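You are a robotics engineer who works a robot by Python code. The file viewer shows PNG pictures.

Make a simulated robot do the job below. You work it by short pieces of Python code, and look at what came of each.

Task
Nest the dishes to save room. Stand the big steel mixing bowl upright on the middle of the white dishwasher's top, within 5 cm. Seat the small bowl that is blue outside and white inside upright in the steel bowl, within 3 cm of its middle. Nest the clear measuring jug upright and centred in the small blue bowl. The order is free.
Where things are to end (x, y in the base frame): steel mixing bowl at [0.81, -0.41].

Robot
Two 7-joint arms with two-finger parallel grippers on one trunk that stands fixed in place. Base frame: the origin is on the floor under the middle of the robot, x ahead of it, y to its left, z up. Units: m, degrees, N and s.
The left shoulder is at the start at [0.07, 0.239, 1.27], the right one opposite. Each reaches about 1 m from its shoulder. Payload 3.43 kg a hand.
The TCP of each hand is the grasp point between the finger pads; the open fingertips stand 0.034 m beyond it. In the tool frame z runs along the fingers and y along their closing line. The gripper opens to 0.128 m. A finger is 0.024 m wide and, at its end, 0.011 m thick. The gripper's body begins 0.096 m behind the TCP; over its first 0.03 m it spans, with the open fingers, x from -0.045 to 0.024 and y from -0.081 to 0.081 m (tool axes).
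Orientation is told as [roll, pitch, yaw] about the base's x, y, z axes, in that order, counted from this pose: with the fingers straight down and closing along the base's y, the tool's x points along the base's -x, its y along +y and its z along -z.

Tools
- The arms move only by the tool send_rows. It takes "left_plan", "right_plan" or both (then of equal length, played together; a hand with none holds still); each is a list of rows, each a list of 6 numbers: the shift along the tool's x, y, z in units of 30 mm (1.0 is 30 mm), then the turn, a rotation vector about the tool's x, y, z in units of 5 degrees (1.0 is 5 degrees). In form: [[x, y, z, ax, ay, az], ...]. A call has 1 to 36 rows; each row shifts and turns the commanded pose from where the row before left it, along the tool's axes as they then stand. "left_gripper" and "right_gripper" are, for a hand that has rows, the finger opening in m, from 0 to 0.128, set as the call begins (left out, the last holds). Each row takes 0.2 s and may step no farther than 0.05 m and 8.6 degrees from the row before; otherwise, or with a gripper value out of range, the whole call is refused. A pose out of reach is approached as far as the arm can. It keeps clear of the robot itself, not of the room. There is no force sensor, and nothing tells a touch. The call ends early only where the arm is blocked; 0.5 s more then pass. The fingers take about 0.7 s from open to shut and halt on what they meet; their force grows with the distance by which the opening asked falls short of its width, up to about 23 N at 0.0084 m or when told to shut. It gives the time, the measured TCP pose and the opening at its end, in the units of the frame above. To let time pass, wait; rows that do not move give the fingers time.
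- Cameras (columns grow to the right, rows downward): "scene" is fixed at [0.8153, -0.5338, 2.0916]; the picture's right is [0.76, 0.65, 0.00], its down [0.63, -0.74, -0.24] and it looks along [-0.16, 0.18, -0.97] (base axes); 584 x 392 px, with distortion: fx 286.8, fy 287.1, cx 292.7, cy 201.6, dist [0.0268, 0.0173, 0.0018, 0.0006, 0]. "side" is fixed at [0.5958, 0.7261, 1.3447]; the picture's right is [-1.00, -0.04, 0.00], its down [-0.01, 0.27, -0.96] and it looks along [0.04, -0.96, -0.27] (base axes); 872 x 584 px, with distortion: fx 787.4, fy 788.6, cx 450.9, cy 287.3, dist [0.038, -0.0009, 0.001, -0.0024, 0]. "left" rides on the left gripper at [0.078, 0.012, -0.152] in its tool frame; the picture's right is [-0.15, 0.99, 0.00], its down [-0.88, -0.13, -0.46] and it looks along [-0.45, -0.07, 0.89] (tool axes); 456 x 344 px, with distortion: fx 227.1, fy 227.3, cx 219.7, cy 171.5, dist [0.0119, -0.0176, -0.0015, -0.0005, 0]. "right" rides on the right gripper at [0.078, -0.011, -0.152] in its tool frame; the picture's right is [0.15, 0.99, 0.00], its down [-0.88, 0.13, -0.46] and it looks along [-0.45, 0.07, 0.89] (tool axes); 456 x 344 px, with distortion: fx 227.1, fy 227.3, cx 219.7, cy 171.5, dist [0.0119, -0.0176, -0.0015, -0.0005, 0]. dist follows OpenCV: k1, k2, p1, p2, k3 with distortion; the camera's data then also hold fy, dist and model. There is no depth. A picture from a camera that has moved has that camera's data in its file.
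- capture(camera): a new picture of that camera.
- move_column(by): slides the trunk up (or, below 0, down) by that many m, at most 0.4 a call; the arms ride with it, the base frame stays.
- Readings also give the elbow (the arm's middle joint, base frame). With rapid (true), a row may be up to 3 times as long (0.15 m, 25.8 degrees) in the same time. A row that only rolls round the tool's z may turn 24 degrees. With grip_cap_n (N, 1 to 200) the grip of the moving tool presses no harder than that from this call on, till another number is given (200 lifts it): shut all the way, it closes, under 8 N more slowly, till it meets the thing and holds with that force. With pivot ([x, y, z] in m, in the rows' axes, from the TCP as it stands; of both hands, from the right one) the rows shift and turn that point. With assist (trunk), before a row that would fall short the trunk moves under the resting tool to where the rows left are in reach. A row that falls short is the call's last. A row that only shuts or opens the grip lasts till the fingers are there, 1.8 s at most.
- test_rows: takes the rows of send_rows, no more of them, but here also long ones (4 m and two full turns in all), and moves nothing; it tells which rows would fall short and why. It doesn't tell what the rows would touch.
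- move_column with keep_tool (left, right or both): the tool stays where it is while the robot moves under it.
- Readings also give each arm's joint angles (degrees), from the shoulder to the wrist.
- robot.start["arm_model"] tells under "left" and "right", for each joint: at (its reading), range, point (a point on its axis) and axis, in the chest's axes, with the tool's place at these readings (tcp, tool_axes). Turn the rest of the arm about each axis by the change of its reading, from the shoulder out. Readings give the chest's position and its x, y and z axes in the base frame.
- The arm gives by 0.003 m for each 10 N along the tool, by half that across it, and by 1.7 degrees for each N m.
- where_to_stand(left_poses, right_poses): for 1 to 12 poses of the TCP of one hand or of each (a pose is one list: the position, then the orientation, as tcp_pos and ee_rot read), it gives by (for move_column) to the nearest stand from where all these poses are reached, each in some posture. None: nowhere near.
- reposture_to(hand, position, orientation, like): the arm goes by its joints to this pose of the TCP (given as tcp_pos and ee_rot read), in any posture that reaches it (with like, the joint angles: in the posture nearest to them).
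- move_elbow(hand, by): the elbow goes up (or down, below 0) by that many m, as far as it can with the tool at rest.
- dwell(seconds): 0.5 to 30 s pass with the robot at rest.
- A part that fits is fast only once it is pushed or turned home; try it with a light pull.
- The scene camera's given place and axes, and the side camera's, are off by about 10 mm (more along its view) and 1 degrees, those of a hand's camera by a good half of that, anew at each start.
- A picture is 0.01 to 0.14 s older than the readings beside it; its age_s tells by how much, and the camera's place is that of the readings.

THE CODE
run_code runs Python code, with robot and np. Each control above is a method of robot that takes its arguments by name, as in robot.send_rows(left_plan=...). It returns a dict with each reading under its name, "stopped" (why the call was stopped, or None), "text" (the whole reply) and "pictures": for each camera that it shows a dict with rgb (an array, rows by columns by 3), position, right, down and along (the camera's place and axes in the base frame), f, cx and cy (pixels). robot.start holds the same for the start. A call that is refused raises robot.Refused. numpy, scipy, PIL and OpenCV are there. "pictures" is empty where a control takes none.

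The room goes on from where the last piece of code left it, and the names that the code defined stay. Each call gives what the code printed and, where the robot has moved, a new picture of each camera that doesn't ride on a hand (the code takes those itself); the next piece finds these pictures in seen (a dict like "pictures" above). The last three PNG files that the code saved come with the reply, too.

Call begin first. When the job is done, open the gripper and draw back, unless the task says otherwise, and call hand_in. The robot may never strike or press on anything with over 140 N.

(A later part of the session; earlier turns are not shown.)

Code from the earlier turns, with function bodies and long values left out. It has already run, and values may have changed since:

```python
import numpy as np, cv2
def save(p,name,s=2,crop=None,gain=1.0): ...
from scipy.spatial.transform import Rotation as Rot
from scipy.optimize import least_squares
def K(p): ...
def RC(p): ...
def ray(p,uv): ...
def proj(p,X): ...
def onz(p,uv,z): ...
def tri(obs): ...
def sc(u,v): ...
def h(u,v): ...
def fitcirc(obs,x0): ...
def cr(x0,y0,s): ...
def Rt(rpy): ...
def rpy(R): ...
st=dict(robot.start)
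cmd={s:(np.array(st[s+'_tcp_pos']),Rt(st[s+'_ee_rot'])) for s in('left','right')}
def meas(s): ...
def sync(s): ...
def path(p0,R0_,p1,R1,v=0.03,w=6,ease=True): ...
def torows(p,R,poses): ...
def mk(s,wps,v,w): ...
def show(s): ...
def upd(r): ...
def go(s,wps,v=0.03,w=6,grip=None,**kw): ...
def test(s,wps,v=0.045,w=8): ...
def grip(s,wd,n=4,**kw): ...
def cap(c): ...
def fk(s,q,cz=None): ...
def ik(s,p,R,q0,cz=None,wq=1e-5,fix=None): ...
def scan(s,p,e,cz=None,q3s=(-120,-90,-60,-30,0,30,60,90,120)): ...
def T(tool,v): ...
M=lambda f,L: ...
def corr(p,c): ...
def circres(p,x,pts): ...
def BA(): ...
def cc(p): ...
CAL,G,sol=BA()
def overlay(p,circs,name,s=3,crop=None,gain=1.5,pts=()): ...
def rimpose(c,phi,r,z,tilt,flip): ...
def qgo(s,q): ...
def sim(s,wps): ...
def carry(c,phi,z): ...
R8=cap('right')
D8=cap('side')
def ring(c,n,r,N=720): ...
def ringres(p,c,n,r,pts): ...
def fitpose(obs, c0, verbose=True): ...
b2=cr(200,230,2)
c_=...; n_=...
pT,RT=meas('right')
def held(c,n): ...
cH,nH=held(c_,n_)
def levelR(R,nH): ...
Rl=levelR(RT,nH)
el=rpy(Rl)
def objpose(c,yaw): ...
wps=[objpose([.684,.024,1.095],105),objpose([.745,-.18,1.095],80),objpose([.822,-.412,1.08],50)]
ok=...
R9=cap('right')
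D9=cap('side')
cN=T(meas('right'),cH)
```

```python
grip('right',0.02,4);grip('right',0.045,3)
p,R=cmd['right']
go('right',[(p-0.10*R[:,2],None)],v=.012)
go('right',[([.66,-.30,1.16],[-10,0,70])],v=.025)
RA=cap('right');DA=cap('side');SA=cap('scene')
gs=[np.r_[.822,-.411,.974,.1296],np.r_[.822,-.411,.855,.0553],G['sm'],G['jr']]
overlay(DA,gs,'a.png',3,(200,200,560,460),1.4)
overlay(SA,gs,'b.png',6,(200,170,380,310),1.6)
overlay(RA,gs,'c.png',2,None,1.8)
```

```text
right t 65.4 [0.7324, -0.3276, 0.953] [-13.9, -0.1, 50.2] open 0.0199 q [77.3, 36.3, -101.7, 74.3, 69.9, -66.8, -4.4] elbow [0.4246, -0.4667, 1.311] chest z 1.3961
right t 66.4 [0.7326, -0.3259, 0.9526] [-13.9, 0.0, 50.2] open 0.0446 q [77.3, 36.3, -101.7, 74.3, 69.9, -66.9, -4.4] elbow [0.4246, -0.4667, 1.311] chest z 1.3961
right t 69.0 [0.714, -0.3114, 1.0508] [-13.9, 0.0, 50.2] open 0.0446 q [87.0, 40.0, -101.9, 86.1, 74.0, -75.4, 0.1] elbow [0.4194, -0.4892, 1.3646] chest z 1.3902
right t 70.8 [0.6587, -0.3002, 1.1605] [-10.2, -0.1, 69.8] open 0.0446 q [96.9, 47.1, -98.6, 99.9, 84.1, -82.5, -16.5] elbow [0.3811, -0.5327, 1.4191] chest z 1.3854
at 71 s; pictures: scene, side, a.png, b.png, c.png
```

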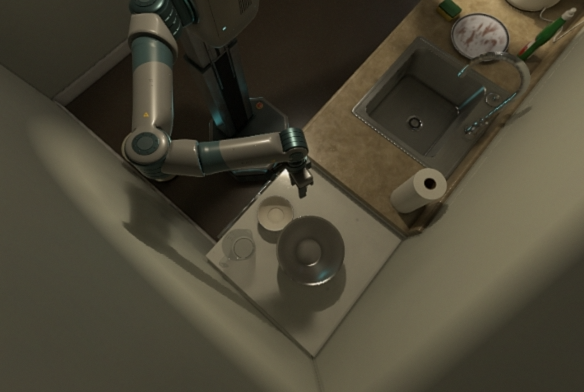

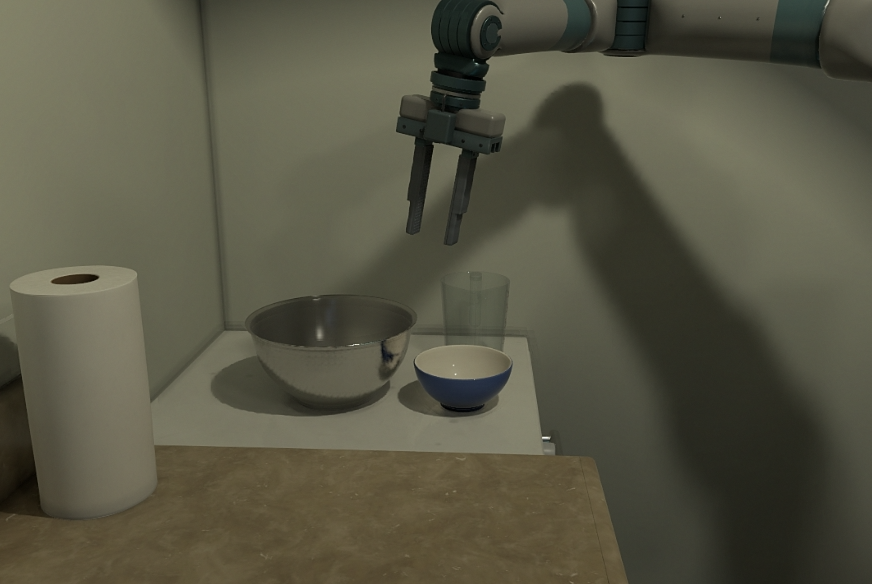

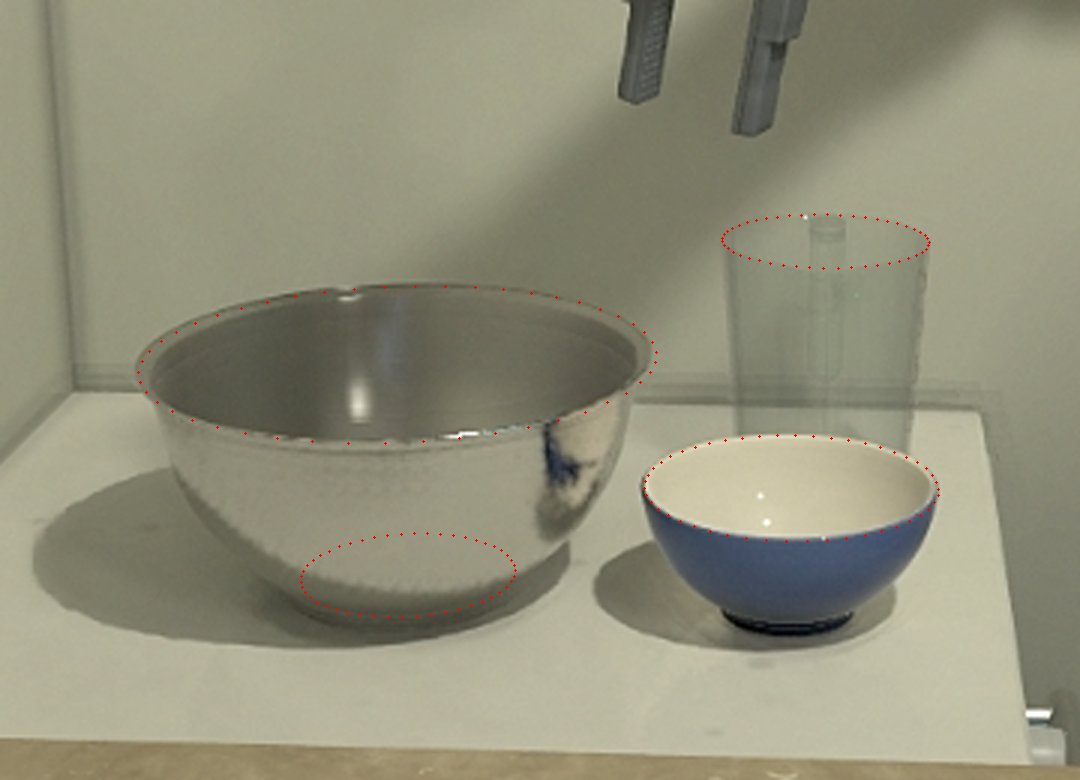

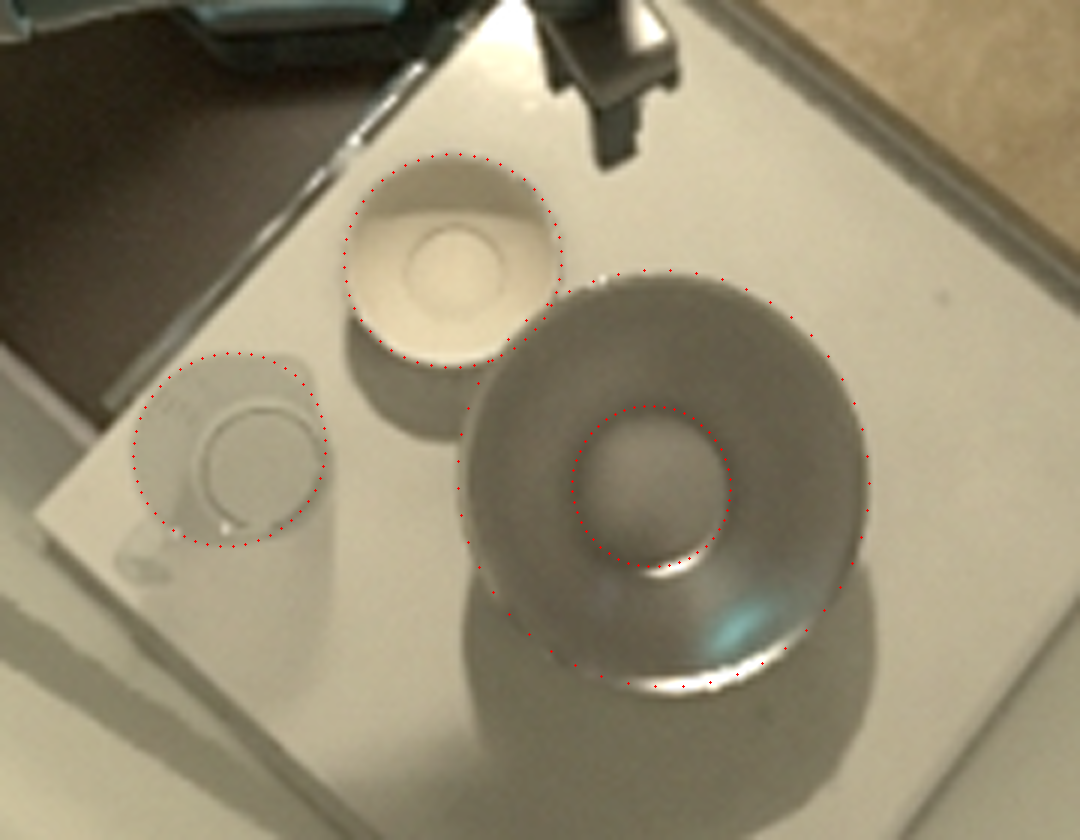

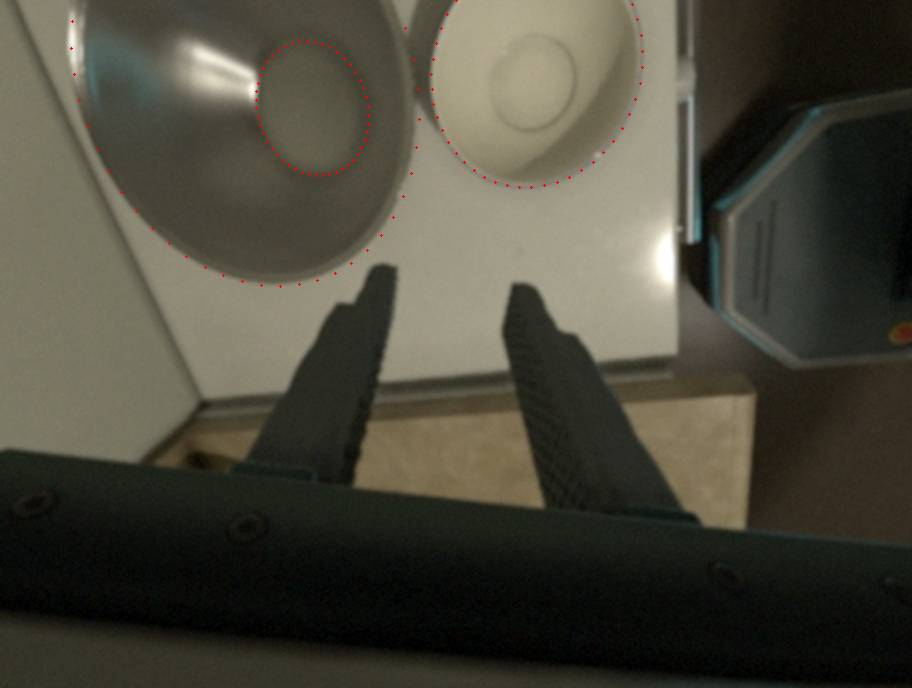

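```python
save(DA,'a.png',8,(405,260,525,420),1.5)
def profile(p,c,pts,zs):
    q=cc(p)
    return [(round(z,3),round(min(float(np.linalg.norm(onz(q,uv,z)[:2]-c[:2])) for uv in pts),4)) for z in zs]
im=DA['rgb'].astype(float)
blue=(im[...,2]-im[...,0])
pts=[]
for v in range(366,402):
    row=blue[v,405:525];idx=np.where(row>-2)[0]
    if len(idx):pts+=[(405+idx[0]-.5,v),(405+idx[-1]+.5,v)]
print(profile(DA,G['sm'],pts[::2],np.arange(.915,.86,-.005)))
print(profile(DA,G['sm'],pts[1::2],np.arange(.915,.86,-.005)))
a3=cr(200,200,3);s6=cr(200,170,6)
cS,nS=fitpose([(DA,0,.1296,M(a3,[(134,370),(400,282),(657,350),(370,443),(230,304),(560,296),(220,428),(560,420)])),
(RA,0,.1296,M(h,[(70,40),(100,158),(190,257),(280,284),(365,248),(415,110),(405,30)])),
(RA,-.119,.0553,M(h,[(256,95),(300,40),(369,115),(320,175)]))],[.822,-.411,.974])
```

```text
[(np.float64(0.915), 0.0704), (np.float64(0.91), 0.07), (np.float64(0.905), 0.0712), (np.float64(0.9), 0.0701), (np.float64(0.895), 0.0681), (np.float64(0.89), 0.0661), (np.float64(0.885), 0.0631), (np.float64(0.88), 0.0601), (np.float64(0.875), 0.0563), (np.float64(0.87), 0.0509), (np.float64(0.865), 0.0442), (np.float64(0.86), 0.0392)]
[(np.float64(0.915), 0.0729), (np.float64(0.91), 0.0716), (np.float64(0.905), 0.0702), (np.float64(0.9), 0.0688), (np.float64(0.895), 0.0663), (np.float64(0.89), 0.0635), (np.float64(0.885), 0.0605), (np.float64(0.88), 0.0564), (np.float64(0.875), 0.0526), (np.float64(0.87), 0.0472), (np.float64(0.865), 0.0414), (np.float64(0.86), 0.0358)]
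centre [ 0.8228 -0.4117  0.9745] n [0.002 0.006 1.   ] tilt 0.4 res [-1.1 -0.5 -0.9  0.  -1.5  0.2  0.1 -0.7  0.4  0.2  0.6  0.4  0.8  1.1
 -0.2  0.7  0.4 -0.9 -0.8  0.   0. ]
at 71 s; pictures: a.png
```

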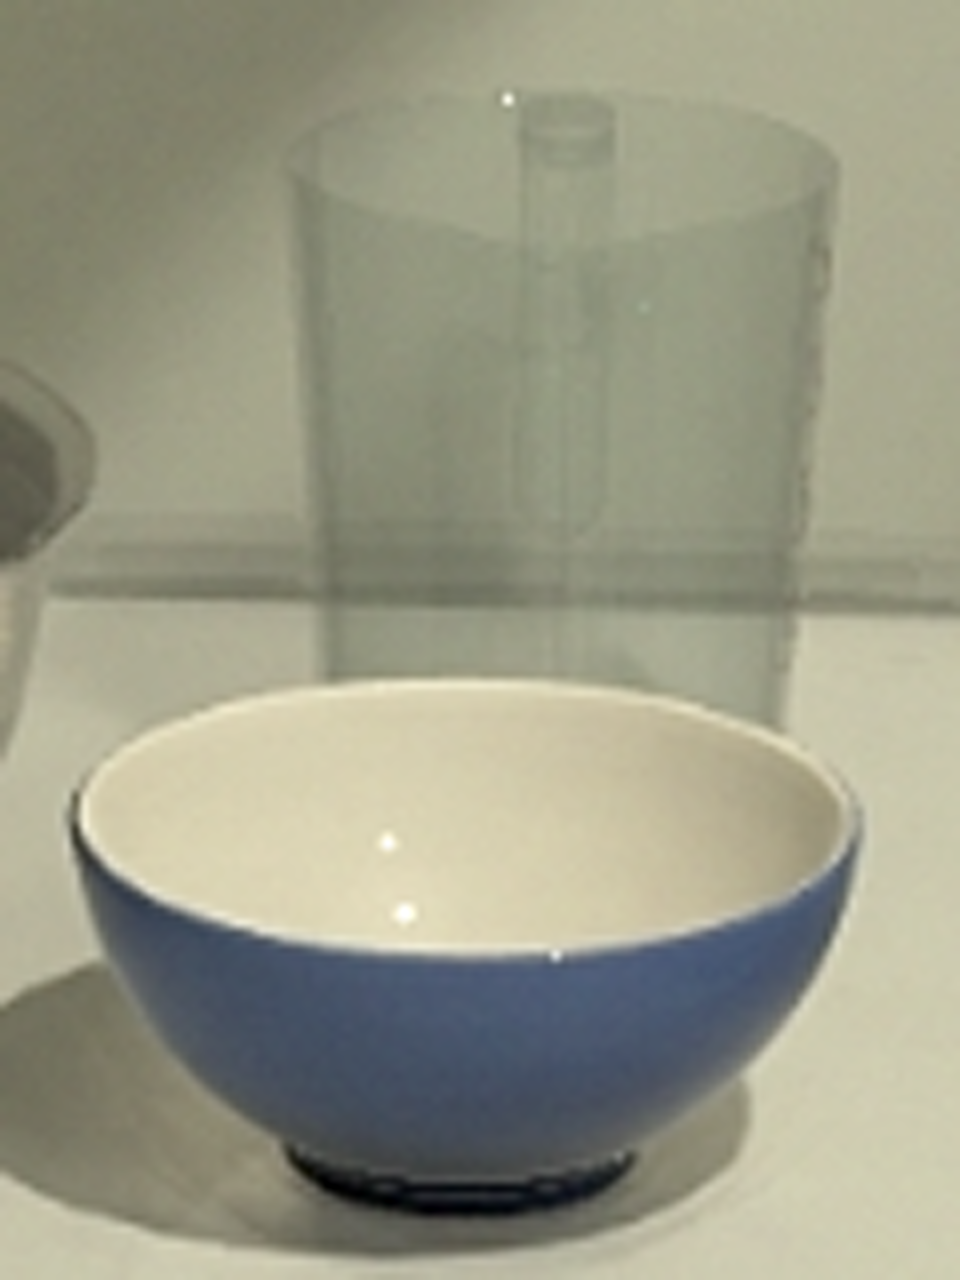

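```python
cm=np.array([.6220,-.3881])
pg,eg=rimpose(cm,130,.0725,.921,18,False);zg=Rt(eg)[:,2]
cS=np.array([.8228,-.4117])
wps=[(pg-.09*zg,eg),(pg,eg),(pg+[-.015,.005,.03],eg),(pg+[-.015,.005,.16],eg),rimpose(cS,145,.0725,1.08,18,False),rimpose(cS,145,.0725,.924,18,False)]
test('right',wps);sim('right',wps)
ok=go('right',[(pg-.16*zg,eg),wps[0]],v=.025,grip=0.045)
RB=cap('right');overlay(RB,[G['sm'],G['smb']],'a.png',2,None,1.8,[pg])
```

```text
every row is in reach
[ 0.63 -0.3   1.12] [  94.   48. -101.  105.   78.  -81.   -4.] el [ 0.38 -0.54  1.4 ] wr [ 0.59 -0.28  1.35] 0.0
[ 0.58 -0.31  1.05] [  86.   50. -104.  113.   66.  -81.   20.] el [ 0.37 -0.54  1.36] wr [ 0.54 -0.26  1.27] 0.0
[ 0.56 -0.31  1.01] [  82.   49. -105.  116.   60.  -83.   33.] el [ 0.37 -0.54  1.34] wr [ 0.51 -0.26  1.23] 0.0
[ 0.57 -0.32  0.96] [  78.   49. -107.  111.   56.  -78.   31.] el [ 0.37 -0.54  1.32] wr [ 0.52 -0.27  1.19] 0.0
[ 0.58 -0.33  0.92] [  75.   48. -108.  106.   54.  -74.   30.] el [ 0.37 -0.53  1.3 ] wr [ 0.53 -0.28  1.15] 0.0
[ 0.56 -0.33  0.97] [  79.   50. -107.  112.   56.  -78.   32.] el [ 0.36 -0.55  1.32] wr [ 0.51 -0.27  1.19] 0.0
[ 0.56 -0.33  1.04] [  85.   52. -104.  117.   63.  -84.   30.] el [ 0.36 -0.56  1.35] wr [ 0.51 -0.27  1.26] 0.0
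[ 0.56 -0.33  1.08] [  89.   53. -103.  119.   67.  -87.   29.] el [ 0.35 -0.56  1.38] wr [ 0.51 -0.27  1.31] 0.0
[ 0.61 -0.34  1.08] [  89.   51. -102.  110.   68.  -83.   18.] el [ 0.37 -0.55  1.38] wr [ 0.56 -0.29  1.31] 0.0
[ 0.71 -0.36  1.08] [  89.   45. -101.   89.   71.  -76.   -3.] el [ 0.4  -0.52  1.37] wr [ 0.65 -0.31  1.3 ] 0.0
[ 0.76 -0.37  1.08] [  88.   41. -100.   76.   74.  -73.  -15.] el [ 0.42 -0.49  1.37] wr [ 0.7  -0.33  1.3 ] 0.0
[ 0.76 -0.37  1.03] [  84.   39. -101.   74.   72.  -69.  -14.] el [ 0.42 -0.49  1.34] wr [ 0.7  -0.33  1.25] 0.0
[ 0.76 -0.37  0.94] [  77.   36. -103.   67.   69.  -61.  -14.] el [ 0.42 -0.47  1.3 ] wr [ 0.7  -0.33  1.17] 0.0
[ 0.76 -0.37  0.92] [  75.   35. -103.   65.   69.  -60.  -15.] el [ 0.43 -0.46  1.29] wr [ 0.7  -0.33  1.15] 0.0
right t 73.9 [0.5568, -0.3105, 1.008] [-17.9, 0.1, 39.9] open 0.0446 q [84.9, 49.5, -107.7, 117.2, 61.1, -82.1, 33.7] elbow [0.3701, -0.5444, 1.342] chest z 1.3799
at 74 s; pictures: scene, side, a.png
```

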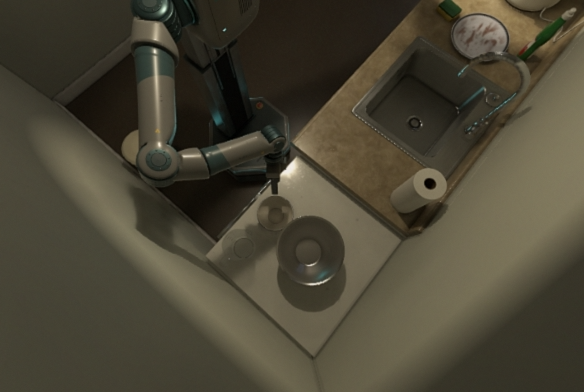

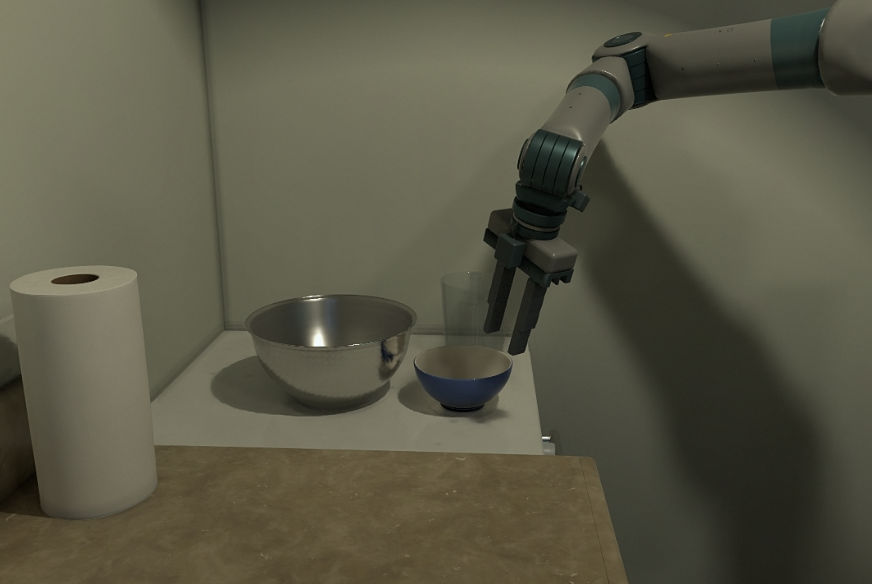

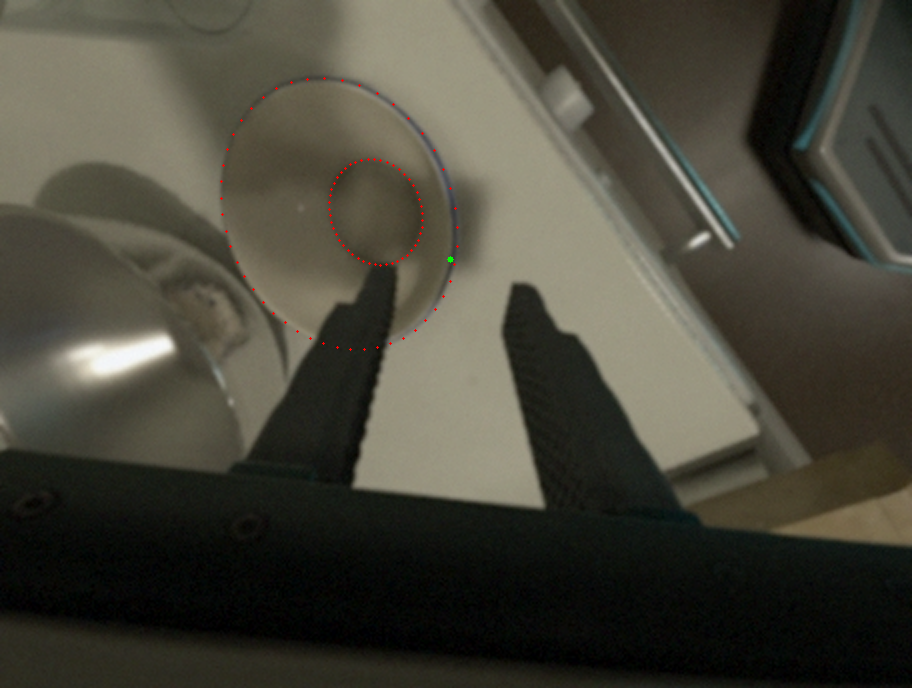

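```python
ok=go('right',[(pg-[0,0,.001],eg)],v=.012)
grip('right',0.016,3);grip('right',0.0,5)
g0=meas('right');DC=cap('side')
go('right',[(pg+[-.003,0,.008],eg),(pg+[-.015,.004,.03],eg)],v=.007)
RD=cap('right');DD=cap('side')
dz=meas('right')[0]-g0[0];print(dz)
overlay(DC,[G['sm']],'a.png',5,(390,280,570,430),1.4)
overlay(DD,[G['sm']+np.r_[dz,0]],'b.png',5,(390,280,570,430),1.4)
overlay(RD,[G['sm']+np.r_[dz,0],G['smb']+np.r_[dz,0]],'c.png',2,None,1.8)
```

```text
right t 76.3 [0.5749, -0.3317, 0.9232] [-17.9, 0.1, 39.9] open 0.0446 q [77.1, 47.8, -110.1, 107.1, 54.7, -73.5, 31.1] elbow [0.3709, -0.5354, 1.2989] chest z 1.3816
right t 77.3 [0.5742, -0.3309, 0.9219] [-18.3, 0.2, 40.0] open 0.0158 q [77.1, 47.7, -110.2, 107.2, 54.2, -73.8, 31.4] elbow [0.3726, -0.5336, 1.2995] chest z 1.3816
right t 78.7 [0.5737, -0.3307, 0.9216] [-18.1, 0.0, 40.0] open 0.0101 q [77.0, 47.9, -110.1, 107.3, 54.1, -73.5, 31.4] elbow [0.3712, -0.5358, 1.2997] chest z 1.3816
right t 81.1 [0.5589, -0.3281, 0.9529] [-17.7, -0.1, 40.1] open 0.0101 q [79.2, 49.8, -108.9, 112.8, 55.7, -77.0, 32.5] elbow [0.3641, -0.5466, 1.3164] chest z 1.3816
[-0.0148  0.0026  0.0313]
at 81 s; pictures: scene, side, a.png, b.png, c.png
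```

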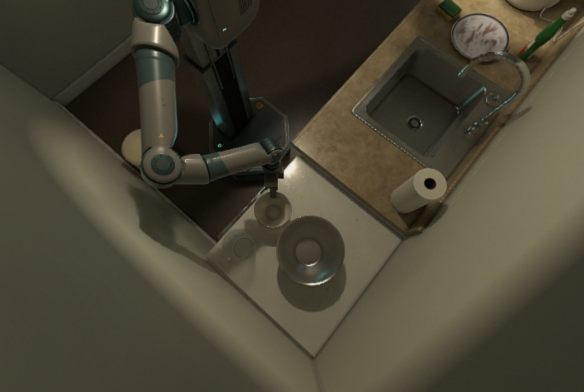

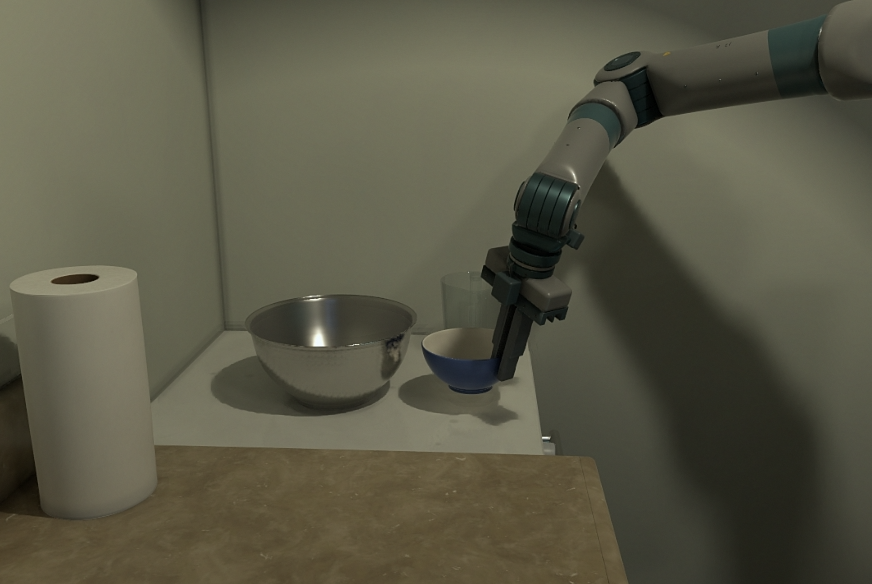

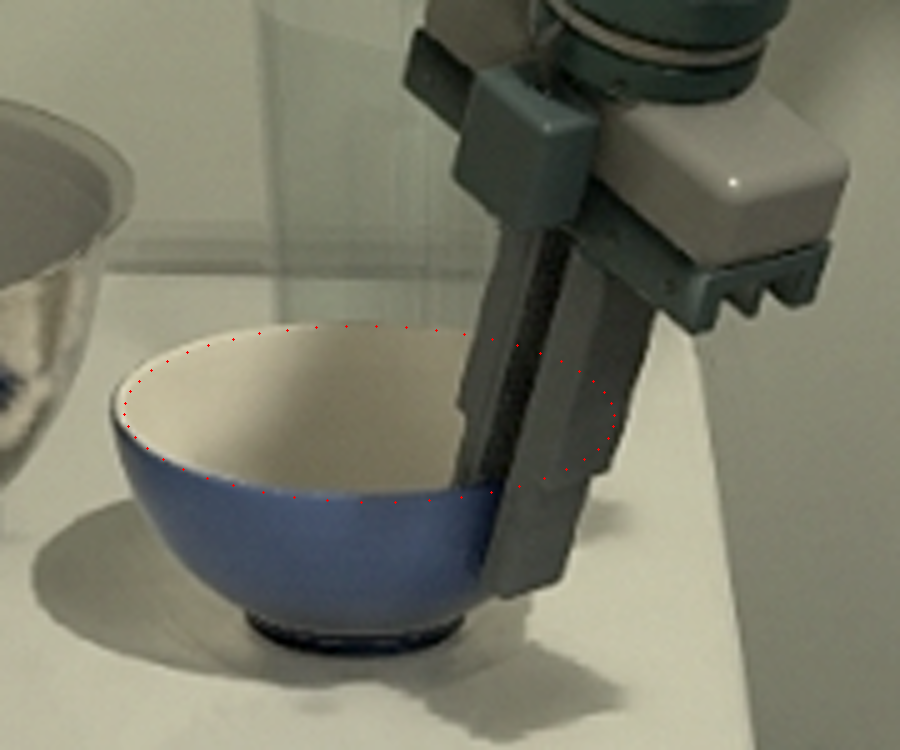

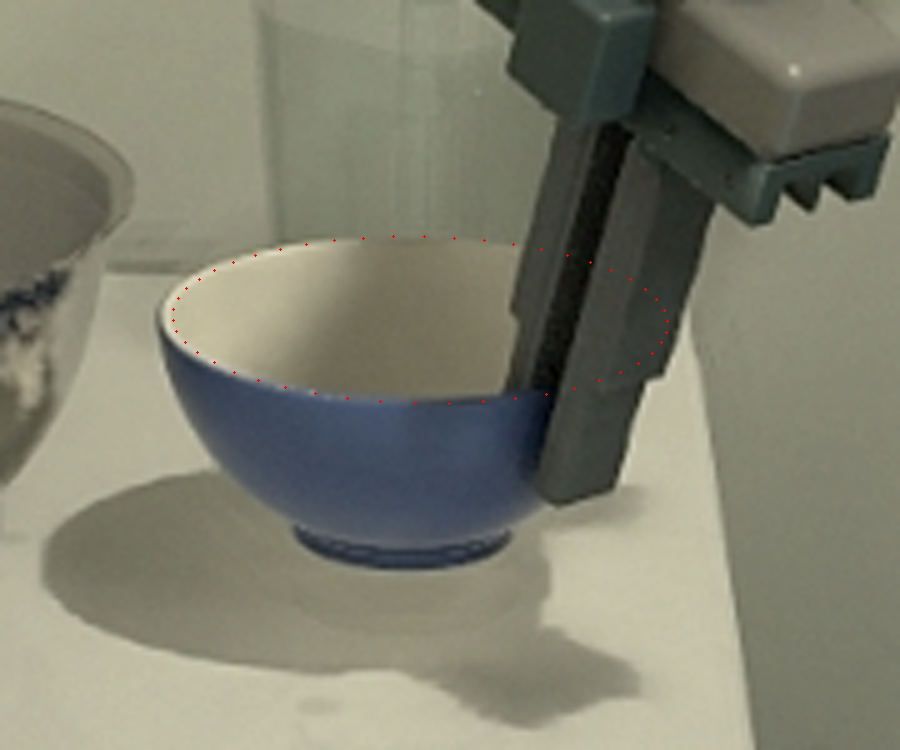

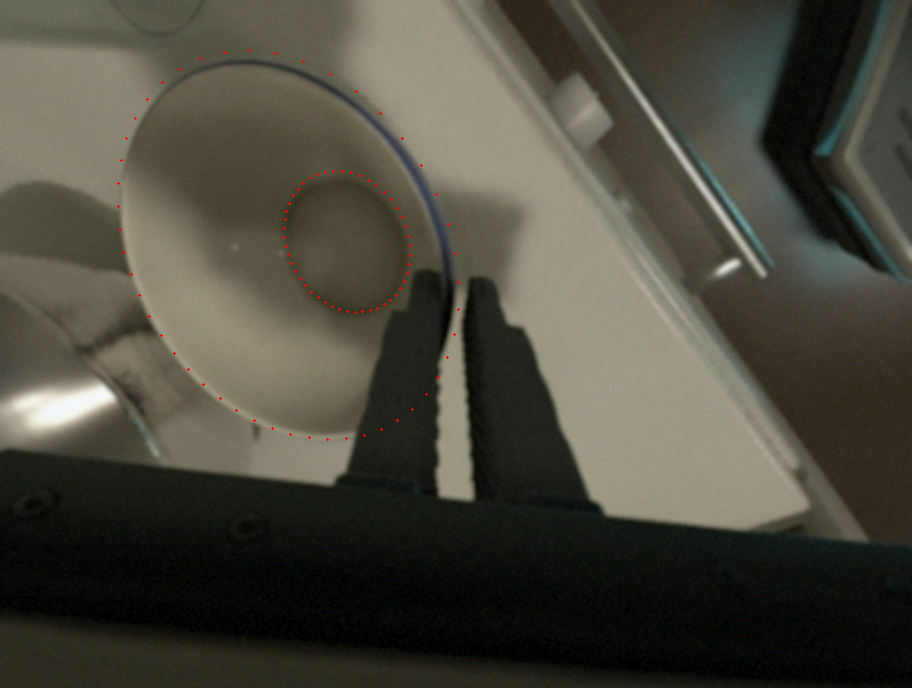

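```python
b5=cr(390,280,5)
c_,n_=fitpose([(DD,0,.0741,M(b5,[(157,315),(200,265),(300,241),(400,236),(500,243),(200,357),(300,392),(400,401),(500,398)])),
 (RD,0,.0741,M(h,[(122,210),(150,105),(240,61),(340,100),(410,175),(448,260),(160,333),(240,411),(325,437)])),
 (RD,-.056,.0344,M(h,[(286,235),(335,178),(407,255),(355,313)]))],[.61,-.385,.95])
cH,nH=held(c_,n_);Rl=levelR(meas('right')[1],nH);el=rpy(Rl);print(cH,nH,el,Rl@cH)
yawP=55
off=-0.006*np.array([np.cos(np.radians(yawP+90)),np.sin(np.radians(yawP+90))])
cP=cS+off;print(cP)
wps=[objpose([c_[0]-.003,c_[1]+.003,1.08],40),objpose([cP[0],cP[1],1.08],yawP)]
test('right',wps+[objpose([cP[0],cP[1],.92],yawP)])
ok=go('right',wps[:1],v=.014)
if ok:ok=go('right',wps[1:],v=.016,w=3)
RE=cap('right');DE=cap('side');cN=T(meas('right'),cH);print(cN)
gs=[np.r_[cN,.0741],np.r_[cS,.9745,.1296]]
overlay(DE,gs,'a.png',3,(200,180,560,460),1.4)
overlay(RE,gs,'b.png',2,None,1.8)
```

```text
centre [ 0.6104 -0.3847  0.9488] n [ 0.03  -0.004  1.   ] tilt 1.7 res [-0.9 -2.5 -1.5 -0.6 -0.2  2.1  1.   0.6 -0.2  1.4  0.8 -0.2  1.2  0.8
 -1.  -0.2  1.   2.4  1.   1.   0.3  1.   0.1 -0. ]
[-0.00290181 -0.07164022  0.0271403 ] [-0.02213335 -0.32490729 -0.94548684] [-18.96478177  -1.26825094  40.11510284] [ 0.05159609 -0.05665508 -0.00232014]
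[ 0.82771491 -0.41514146]
every row is in reach
right t 84.1 [0.5562, -0.3257, 1.0842] [-18.9, -1.0, 40.0] open 0.0101 q [90.7, 53.5, -103.3, 121.9, 66.4, -87.6, 31.2] elbow [0.3517, -0.5652, 1.376] chest z 1.3817
right t 87.8 [0.7627, -0.3733, 1.0842] [-19.4, -1.3, 54.9] open 0.0101 q [88.1, 42.4, -100.3, 79.3, 71.6, -71.8, -12.7] elbow [0.4089, -0.5062, 1.3768] chest z 1.3937
[ 0.8270518  -0.41493131  1.08246304]
at 88 s; pictures: scene, side, a.png, b.png
```

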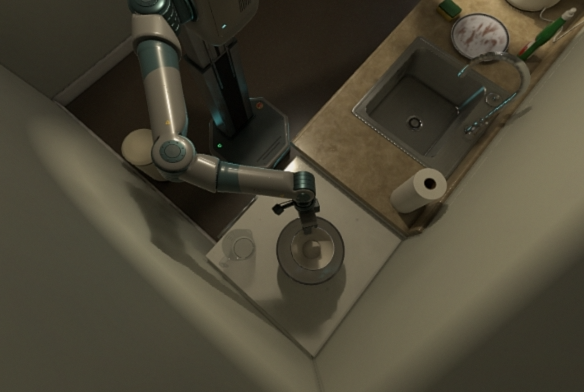

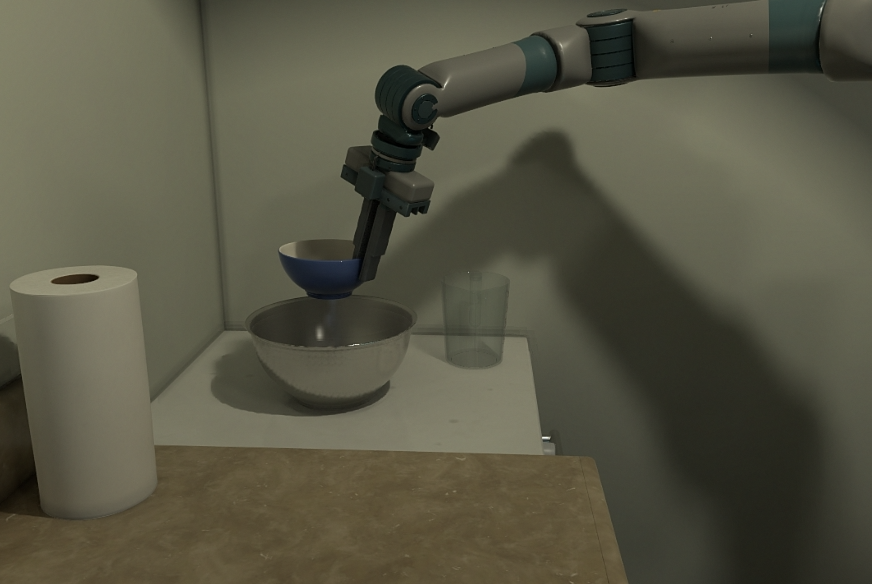

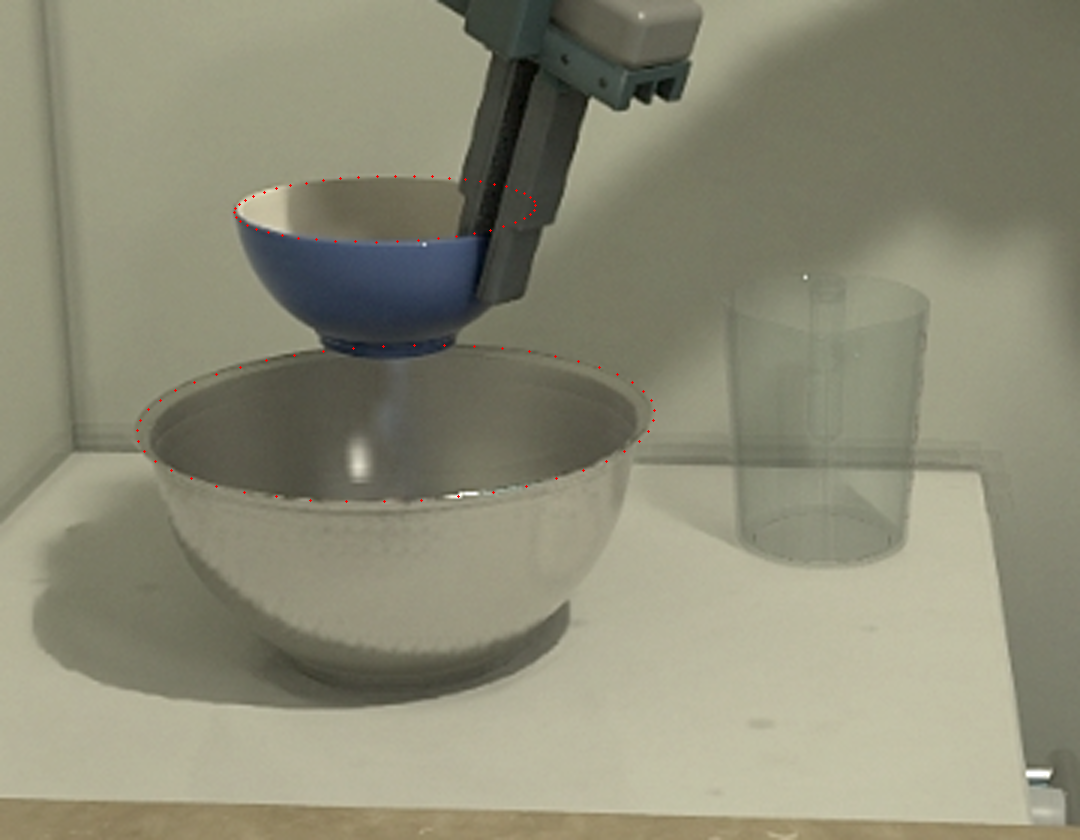

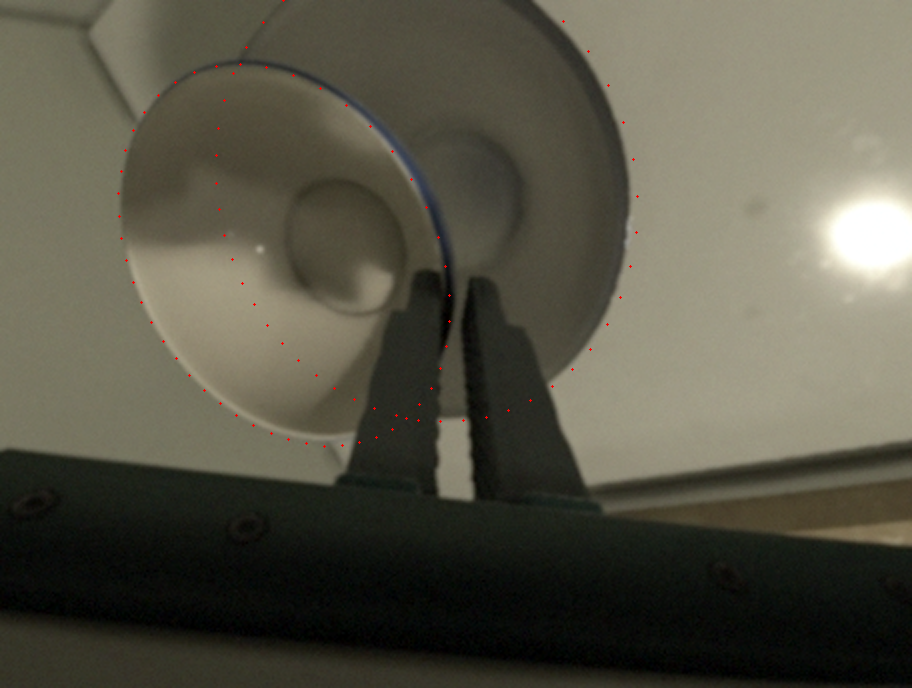

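```python
ok=go('right',[objpose([cP[0],cP[1],.934],yawP)],v=.012)
RE=cap('right');DE=cap('side');cN=T(meas('right'),cH);print(cN)
gs=[np.r_[cN,.0741],np.r_[cS,.9745,.1296]]
overlay(DE,gs,'a.png',4,(220,220,480,430),1.4)
overlay(RE,gs,'b.png',2,None,1.8)
```

```text
right t 91.2 [0.7636, -0.373, 0.9393] [-18.9, -1.2, 54.8] open 0.0101 q [75.0, 37.4, -100.9, 68.3, 66.0, -60.1, -12.9] elbow [0.4156, -0.4746, 1.297] chest z 1.3957
[ 0.82787012 -0.41472386  0.93688978]
at 91 s; pictures: scene, side, a.png, b.png
```

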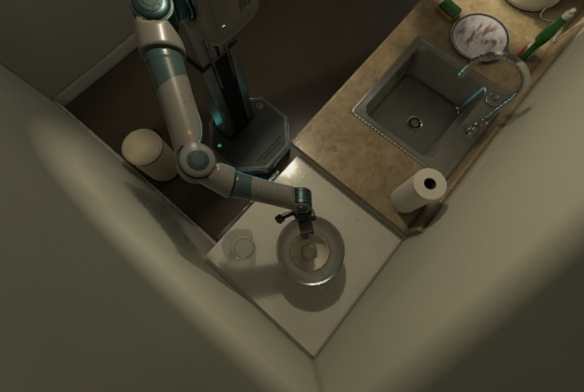

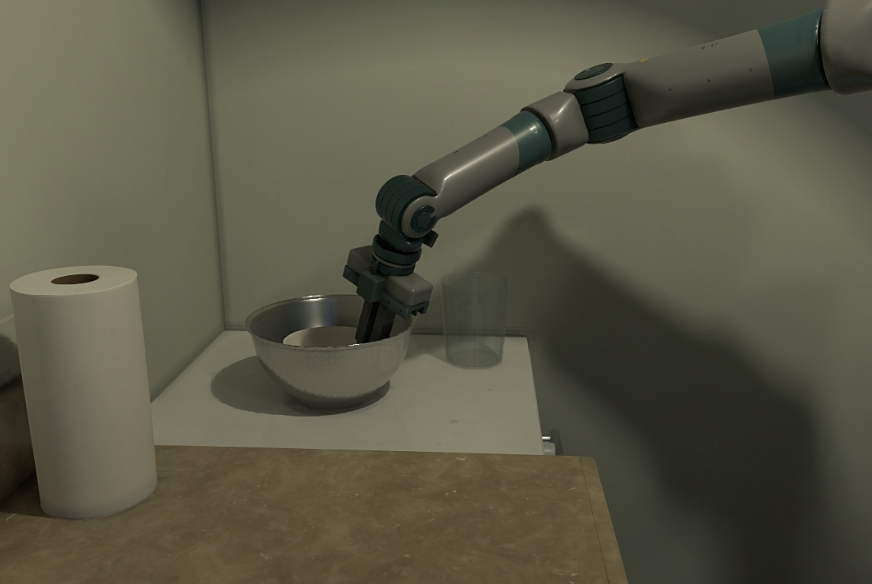

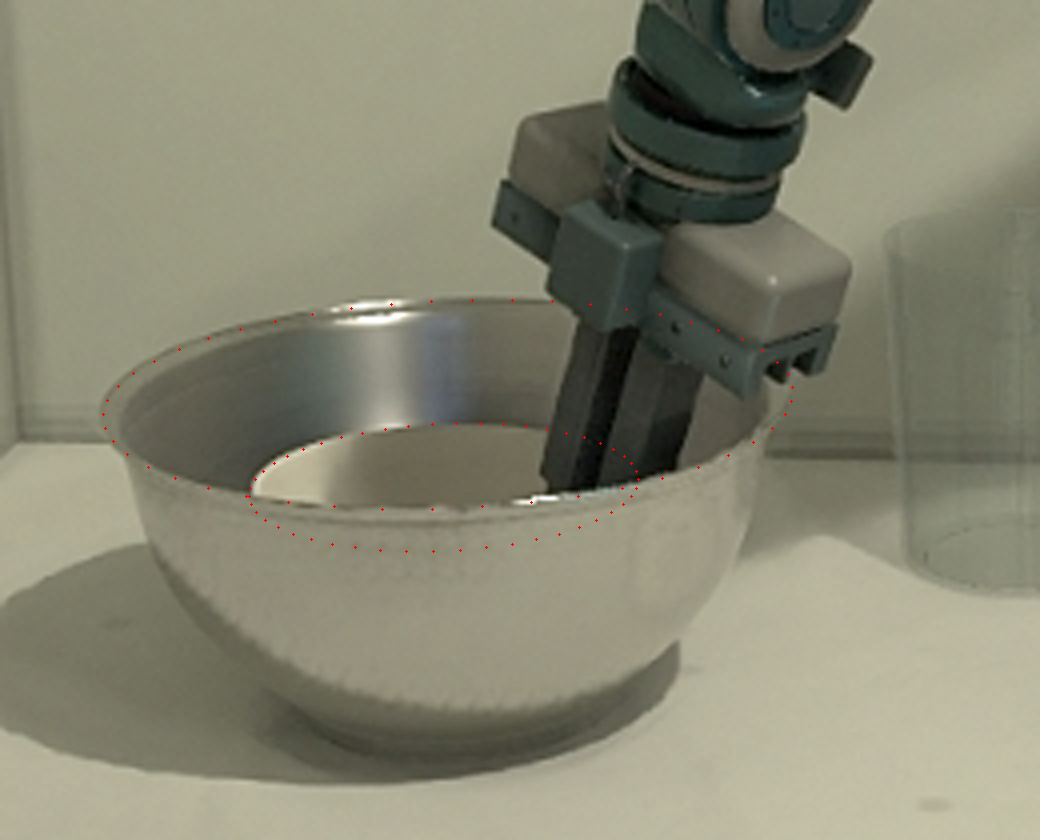

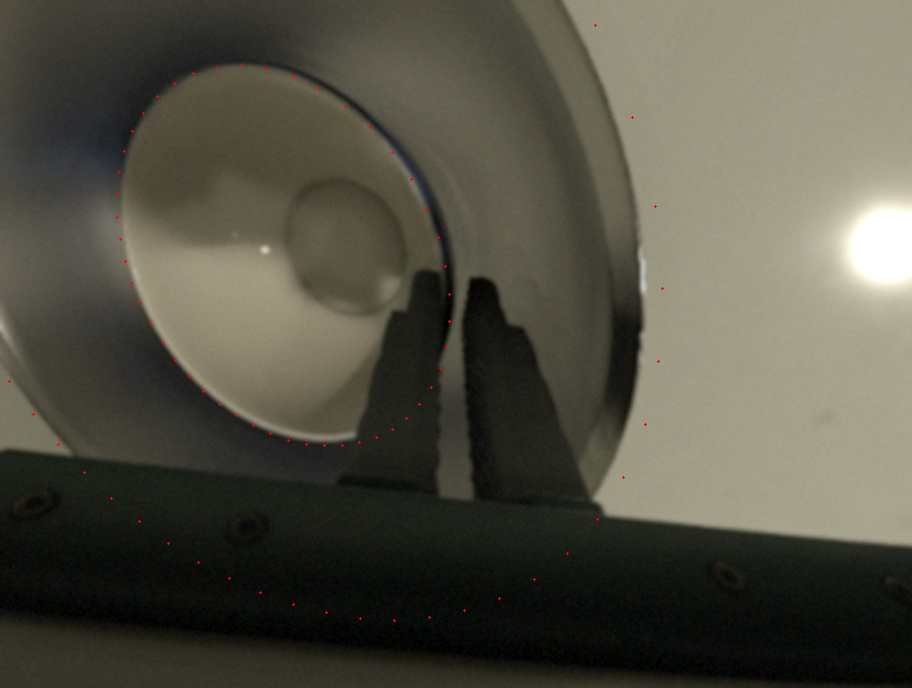

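```python
cP=cS+off*1.5
for z in(.928,.924,.921,.919):
    go('right',[objpose([cP[0],cP[1],z],yawP)],v=.004);print(z,T(meas('right'),cH).round(4))
    if abs(st['right_opening']-.0101)>.0004 or abs(st['right_ee_rot'][0]-el[0])>.7:break
RF=cap('right');DF=cap('side');cN=T(meas('right'),cH);print(cN)
gs=[np.r_[cN,.0741],np.r_[cS,.9745,.1296]]
overlay(DF,gs,'a.png',4,(220,220,480,430),1.4)
overlay(RF,gs,'b.png',2,None,1.8)
```

```text
right t 92.1 [0.7659, -0.3742, 0.9325] [-18.9, -1.2, 54.8] open 0.0101 q [74.5, 36.8, -100.7, 66.8, 66.1, -59.4, -13.6] elbow [0.417, -0.4711, 1.2966] chest z 1.3957
0.928 [ 0.8302 -0.4159  0.9301]
right t 93.4 [0.7666, -0.3755, 0.928] [-18.9, -1.2, 54.8] open 0.0101 q [74.0, 36.7, -100.7, 66.4, 66.0, -59.0, -13.7] elbow [0.4177, -0.471, 1.2901] chest z 1.3957
0.924 [ 0.8309 -0.4172  0.9256]
right t 93.9 [0.7655, -0.3761, 0.9251] [-18.9, -1.2, 54.8] open 0.0101 q [73.8, 36.6, -100.7, 66.1, 65.9, -58.9, -13.8] elbow [0.4183, -0.4688, 1.2919] chest z 1.3957
0.921 [ 0.8298 -0.4178  0.9227]
right t 94.3 [0.7654, -0.3759, 0.9248] [-19.2, -1.1, 54.8] open 0.0101 q [73.8, 36.5, -100.7, 66.1, 65.6, -58.9, -13.5] elbow [0.4183, -0.4688, 1.2919] chest z 1.3958
0.919 [ 0.8297 -0.4176  0.9228]
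[ 0.82967297 -0.41764044  0.9227855 ]
at 94 s; pictures: scene, side, a.png, b.png
```

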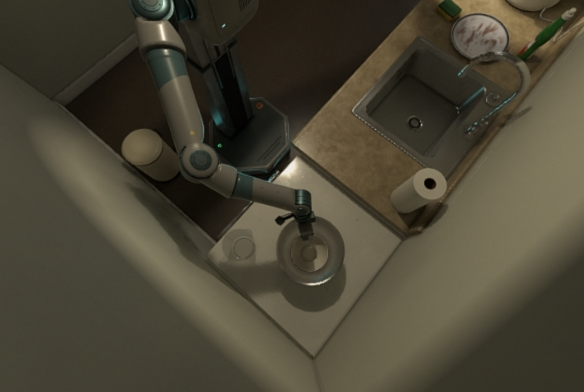

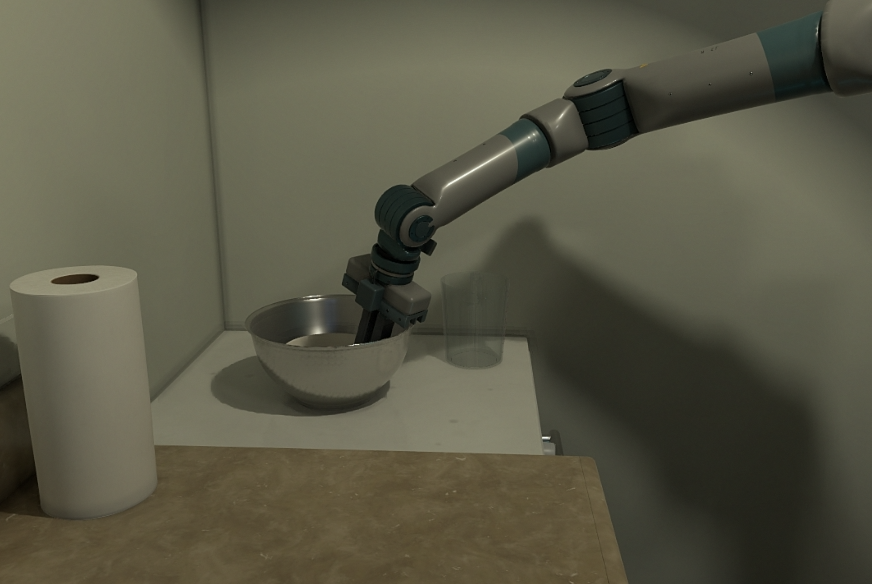

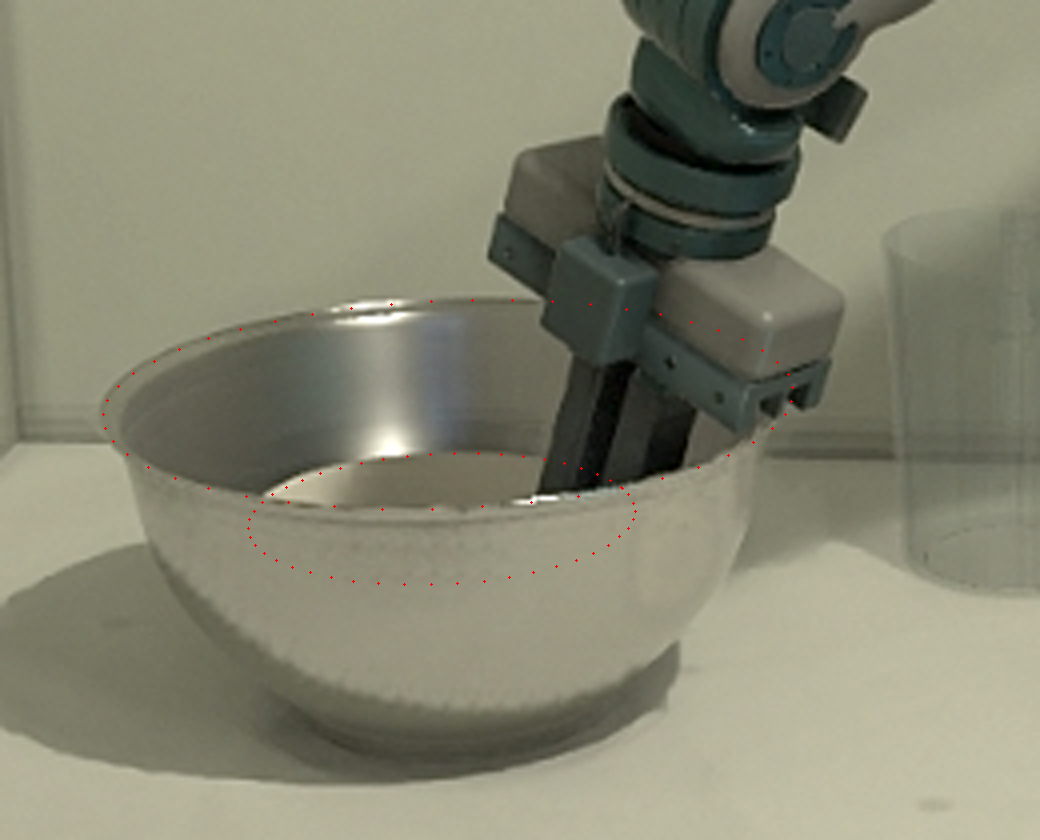

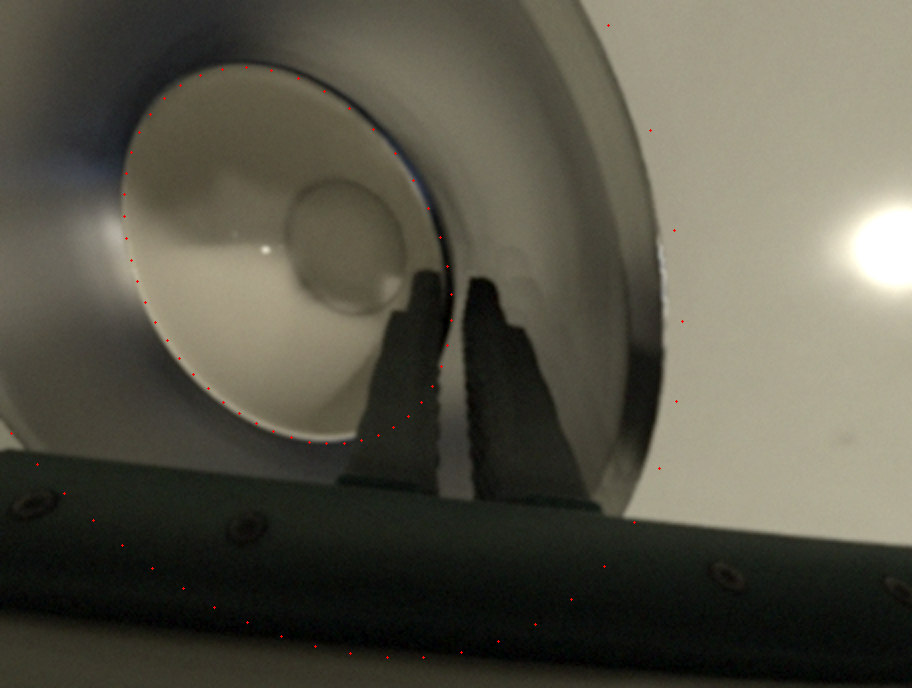

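```python
grip('right',0.014,4);grip('right',0.019,3)
p,R=cmd['right']
go('right',[(p-0.04*R[:,2],None)],v=.006)
go('right',[(p-0.04*R[:,2]+[0,0,.09],None)],v=.015)
go('right',[([.78,-.37,1.13],[-10,0,65])],v=.02,grip=.09)
RG=cap('right');DG=cap('side');SG=cap('scene')
gs=[np.r_[cN,.0741],np.r_[cS,.9745,.1296]]
overlay(SG,gs,'a.png',6,(200,170,380,310),1.6)
overlay(RG,gs,'b.png',3,None,1.8)
save(DG,'c.png',6,(420,255,530,385),1.5)
```

```text
right t 95.3 [0.7662, -0.3759, 0.9234] [-18.7, -1.0, 54.9] open 0.0141 q [73.6, 36.3, -100.5, 65.4, 66.1, -58.8, -14.2] elbow [0.4193, -0.4687, 1.29] chest z 1.3965
right t 96.3 [0.7663, -0.3757, 0.9232] [-18.9, -1.5, 54.8] open 0.0191 q [73.5, 36.5, -100.4, 65.7, 65.9, -58.4, -14.0] elbow [0.4156, -0.4692, 1.2913] chest z 1.3965
right t 98.5 [0.7554, -0.3662, 0.9623] [-18.9, -1.5, 54.9] open 0.0191 q [77.4, 39.2, -101.5, 73.3, 66.0, -62.1, -10.4] elbow [0.4119, -0.4849, 1.3127] chest z 1.3951
right t 100.4 [0.7556, -0.3686, 1.0517] [-18.9, -1.5, 54.9] open 0.0191 q [84.5, 42.3, -99.7, 79.6, 69.5, -69.8, -11.3] elbow [0.4039, -0.5042, 1.3581] chest z 1.3971
right t 102.8 [0.7802, -0.368, 1.1338] [-9.9, -0.1, 64.8] open 0.0903 q [89.8, 38.4, -94.4, 66.3, 83.7, -79.6, -36.0] elbow [0.4263, -0.4815, 1.3914] chest z 1.3971
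at 103 s; pictures: scene, side, a.png, b.png, c.png
```

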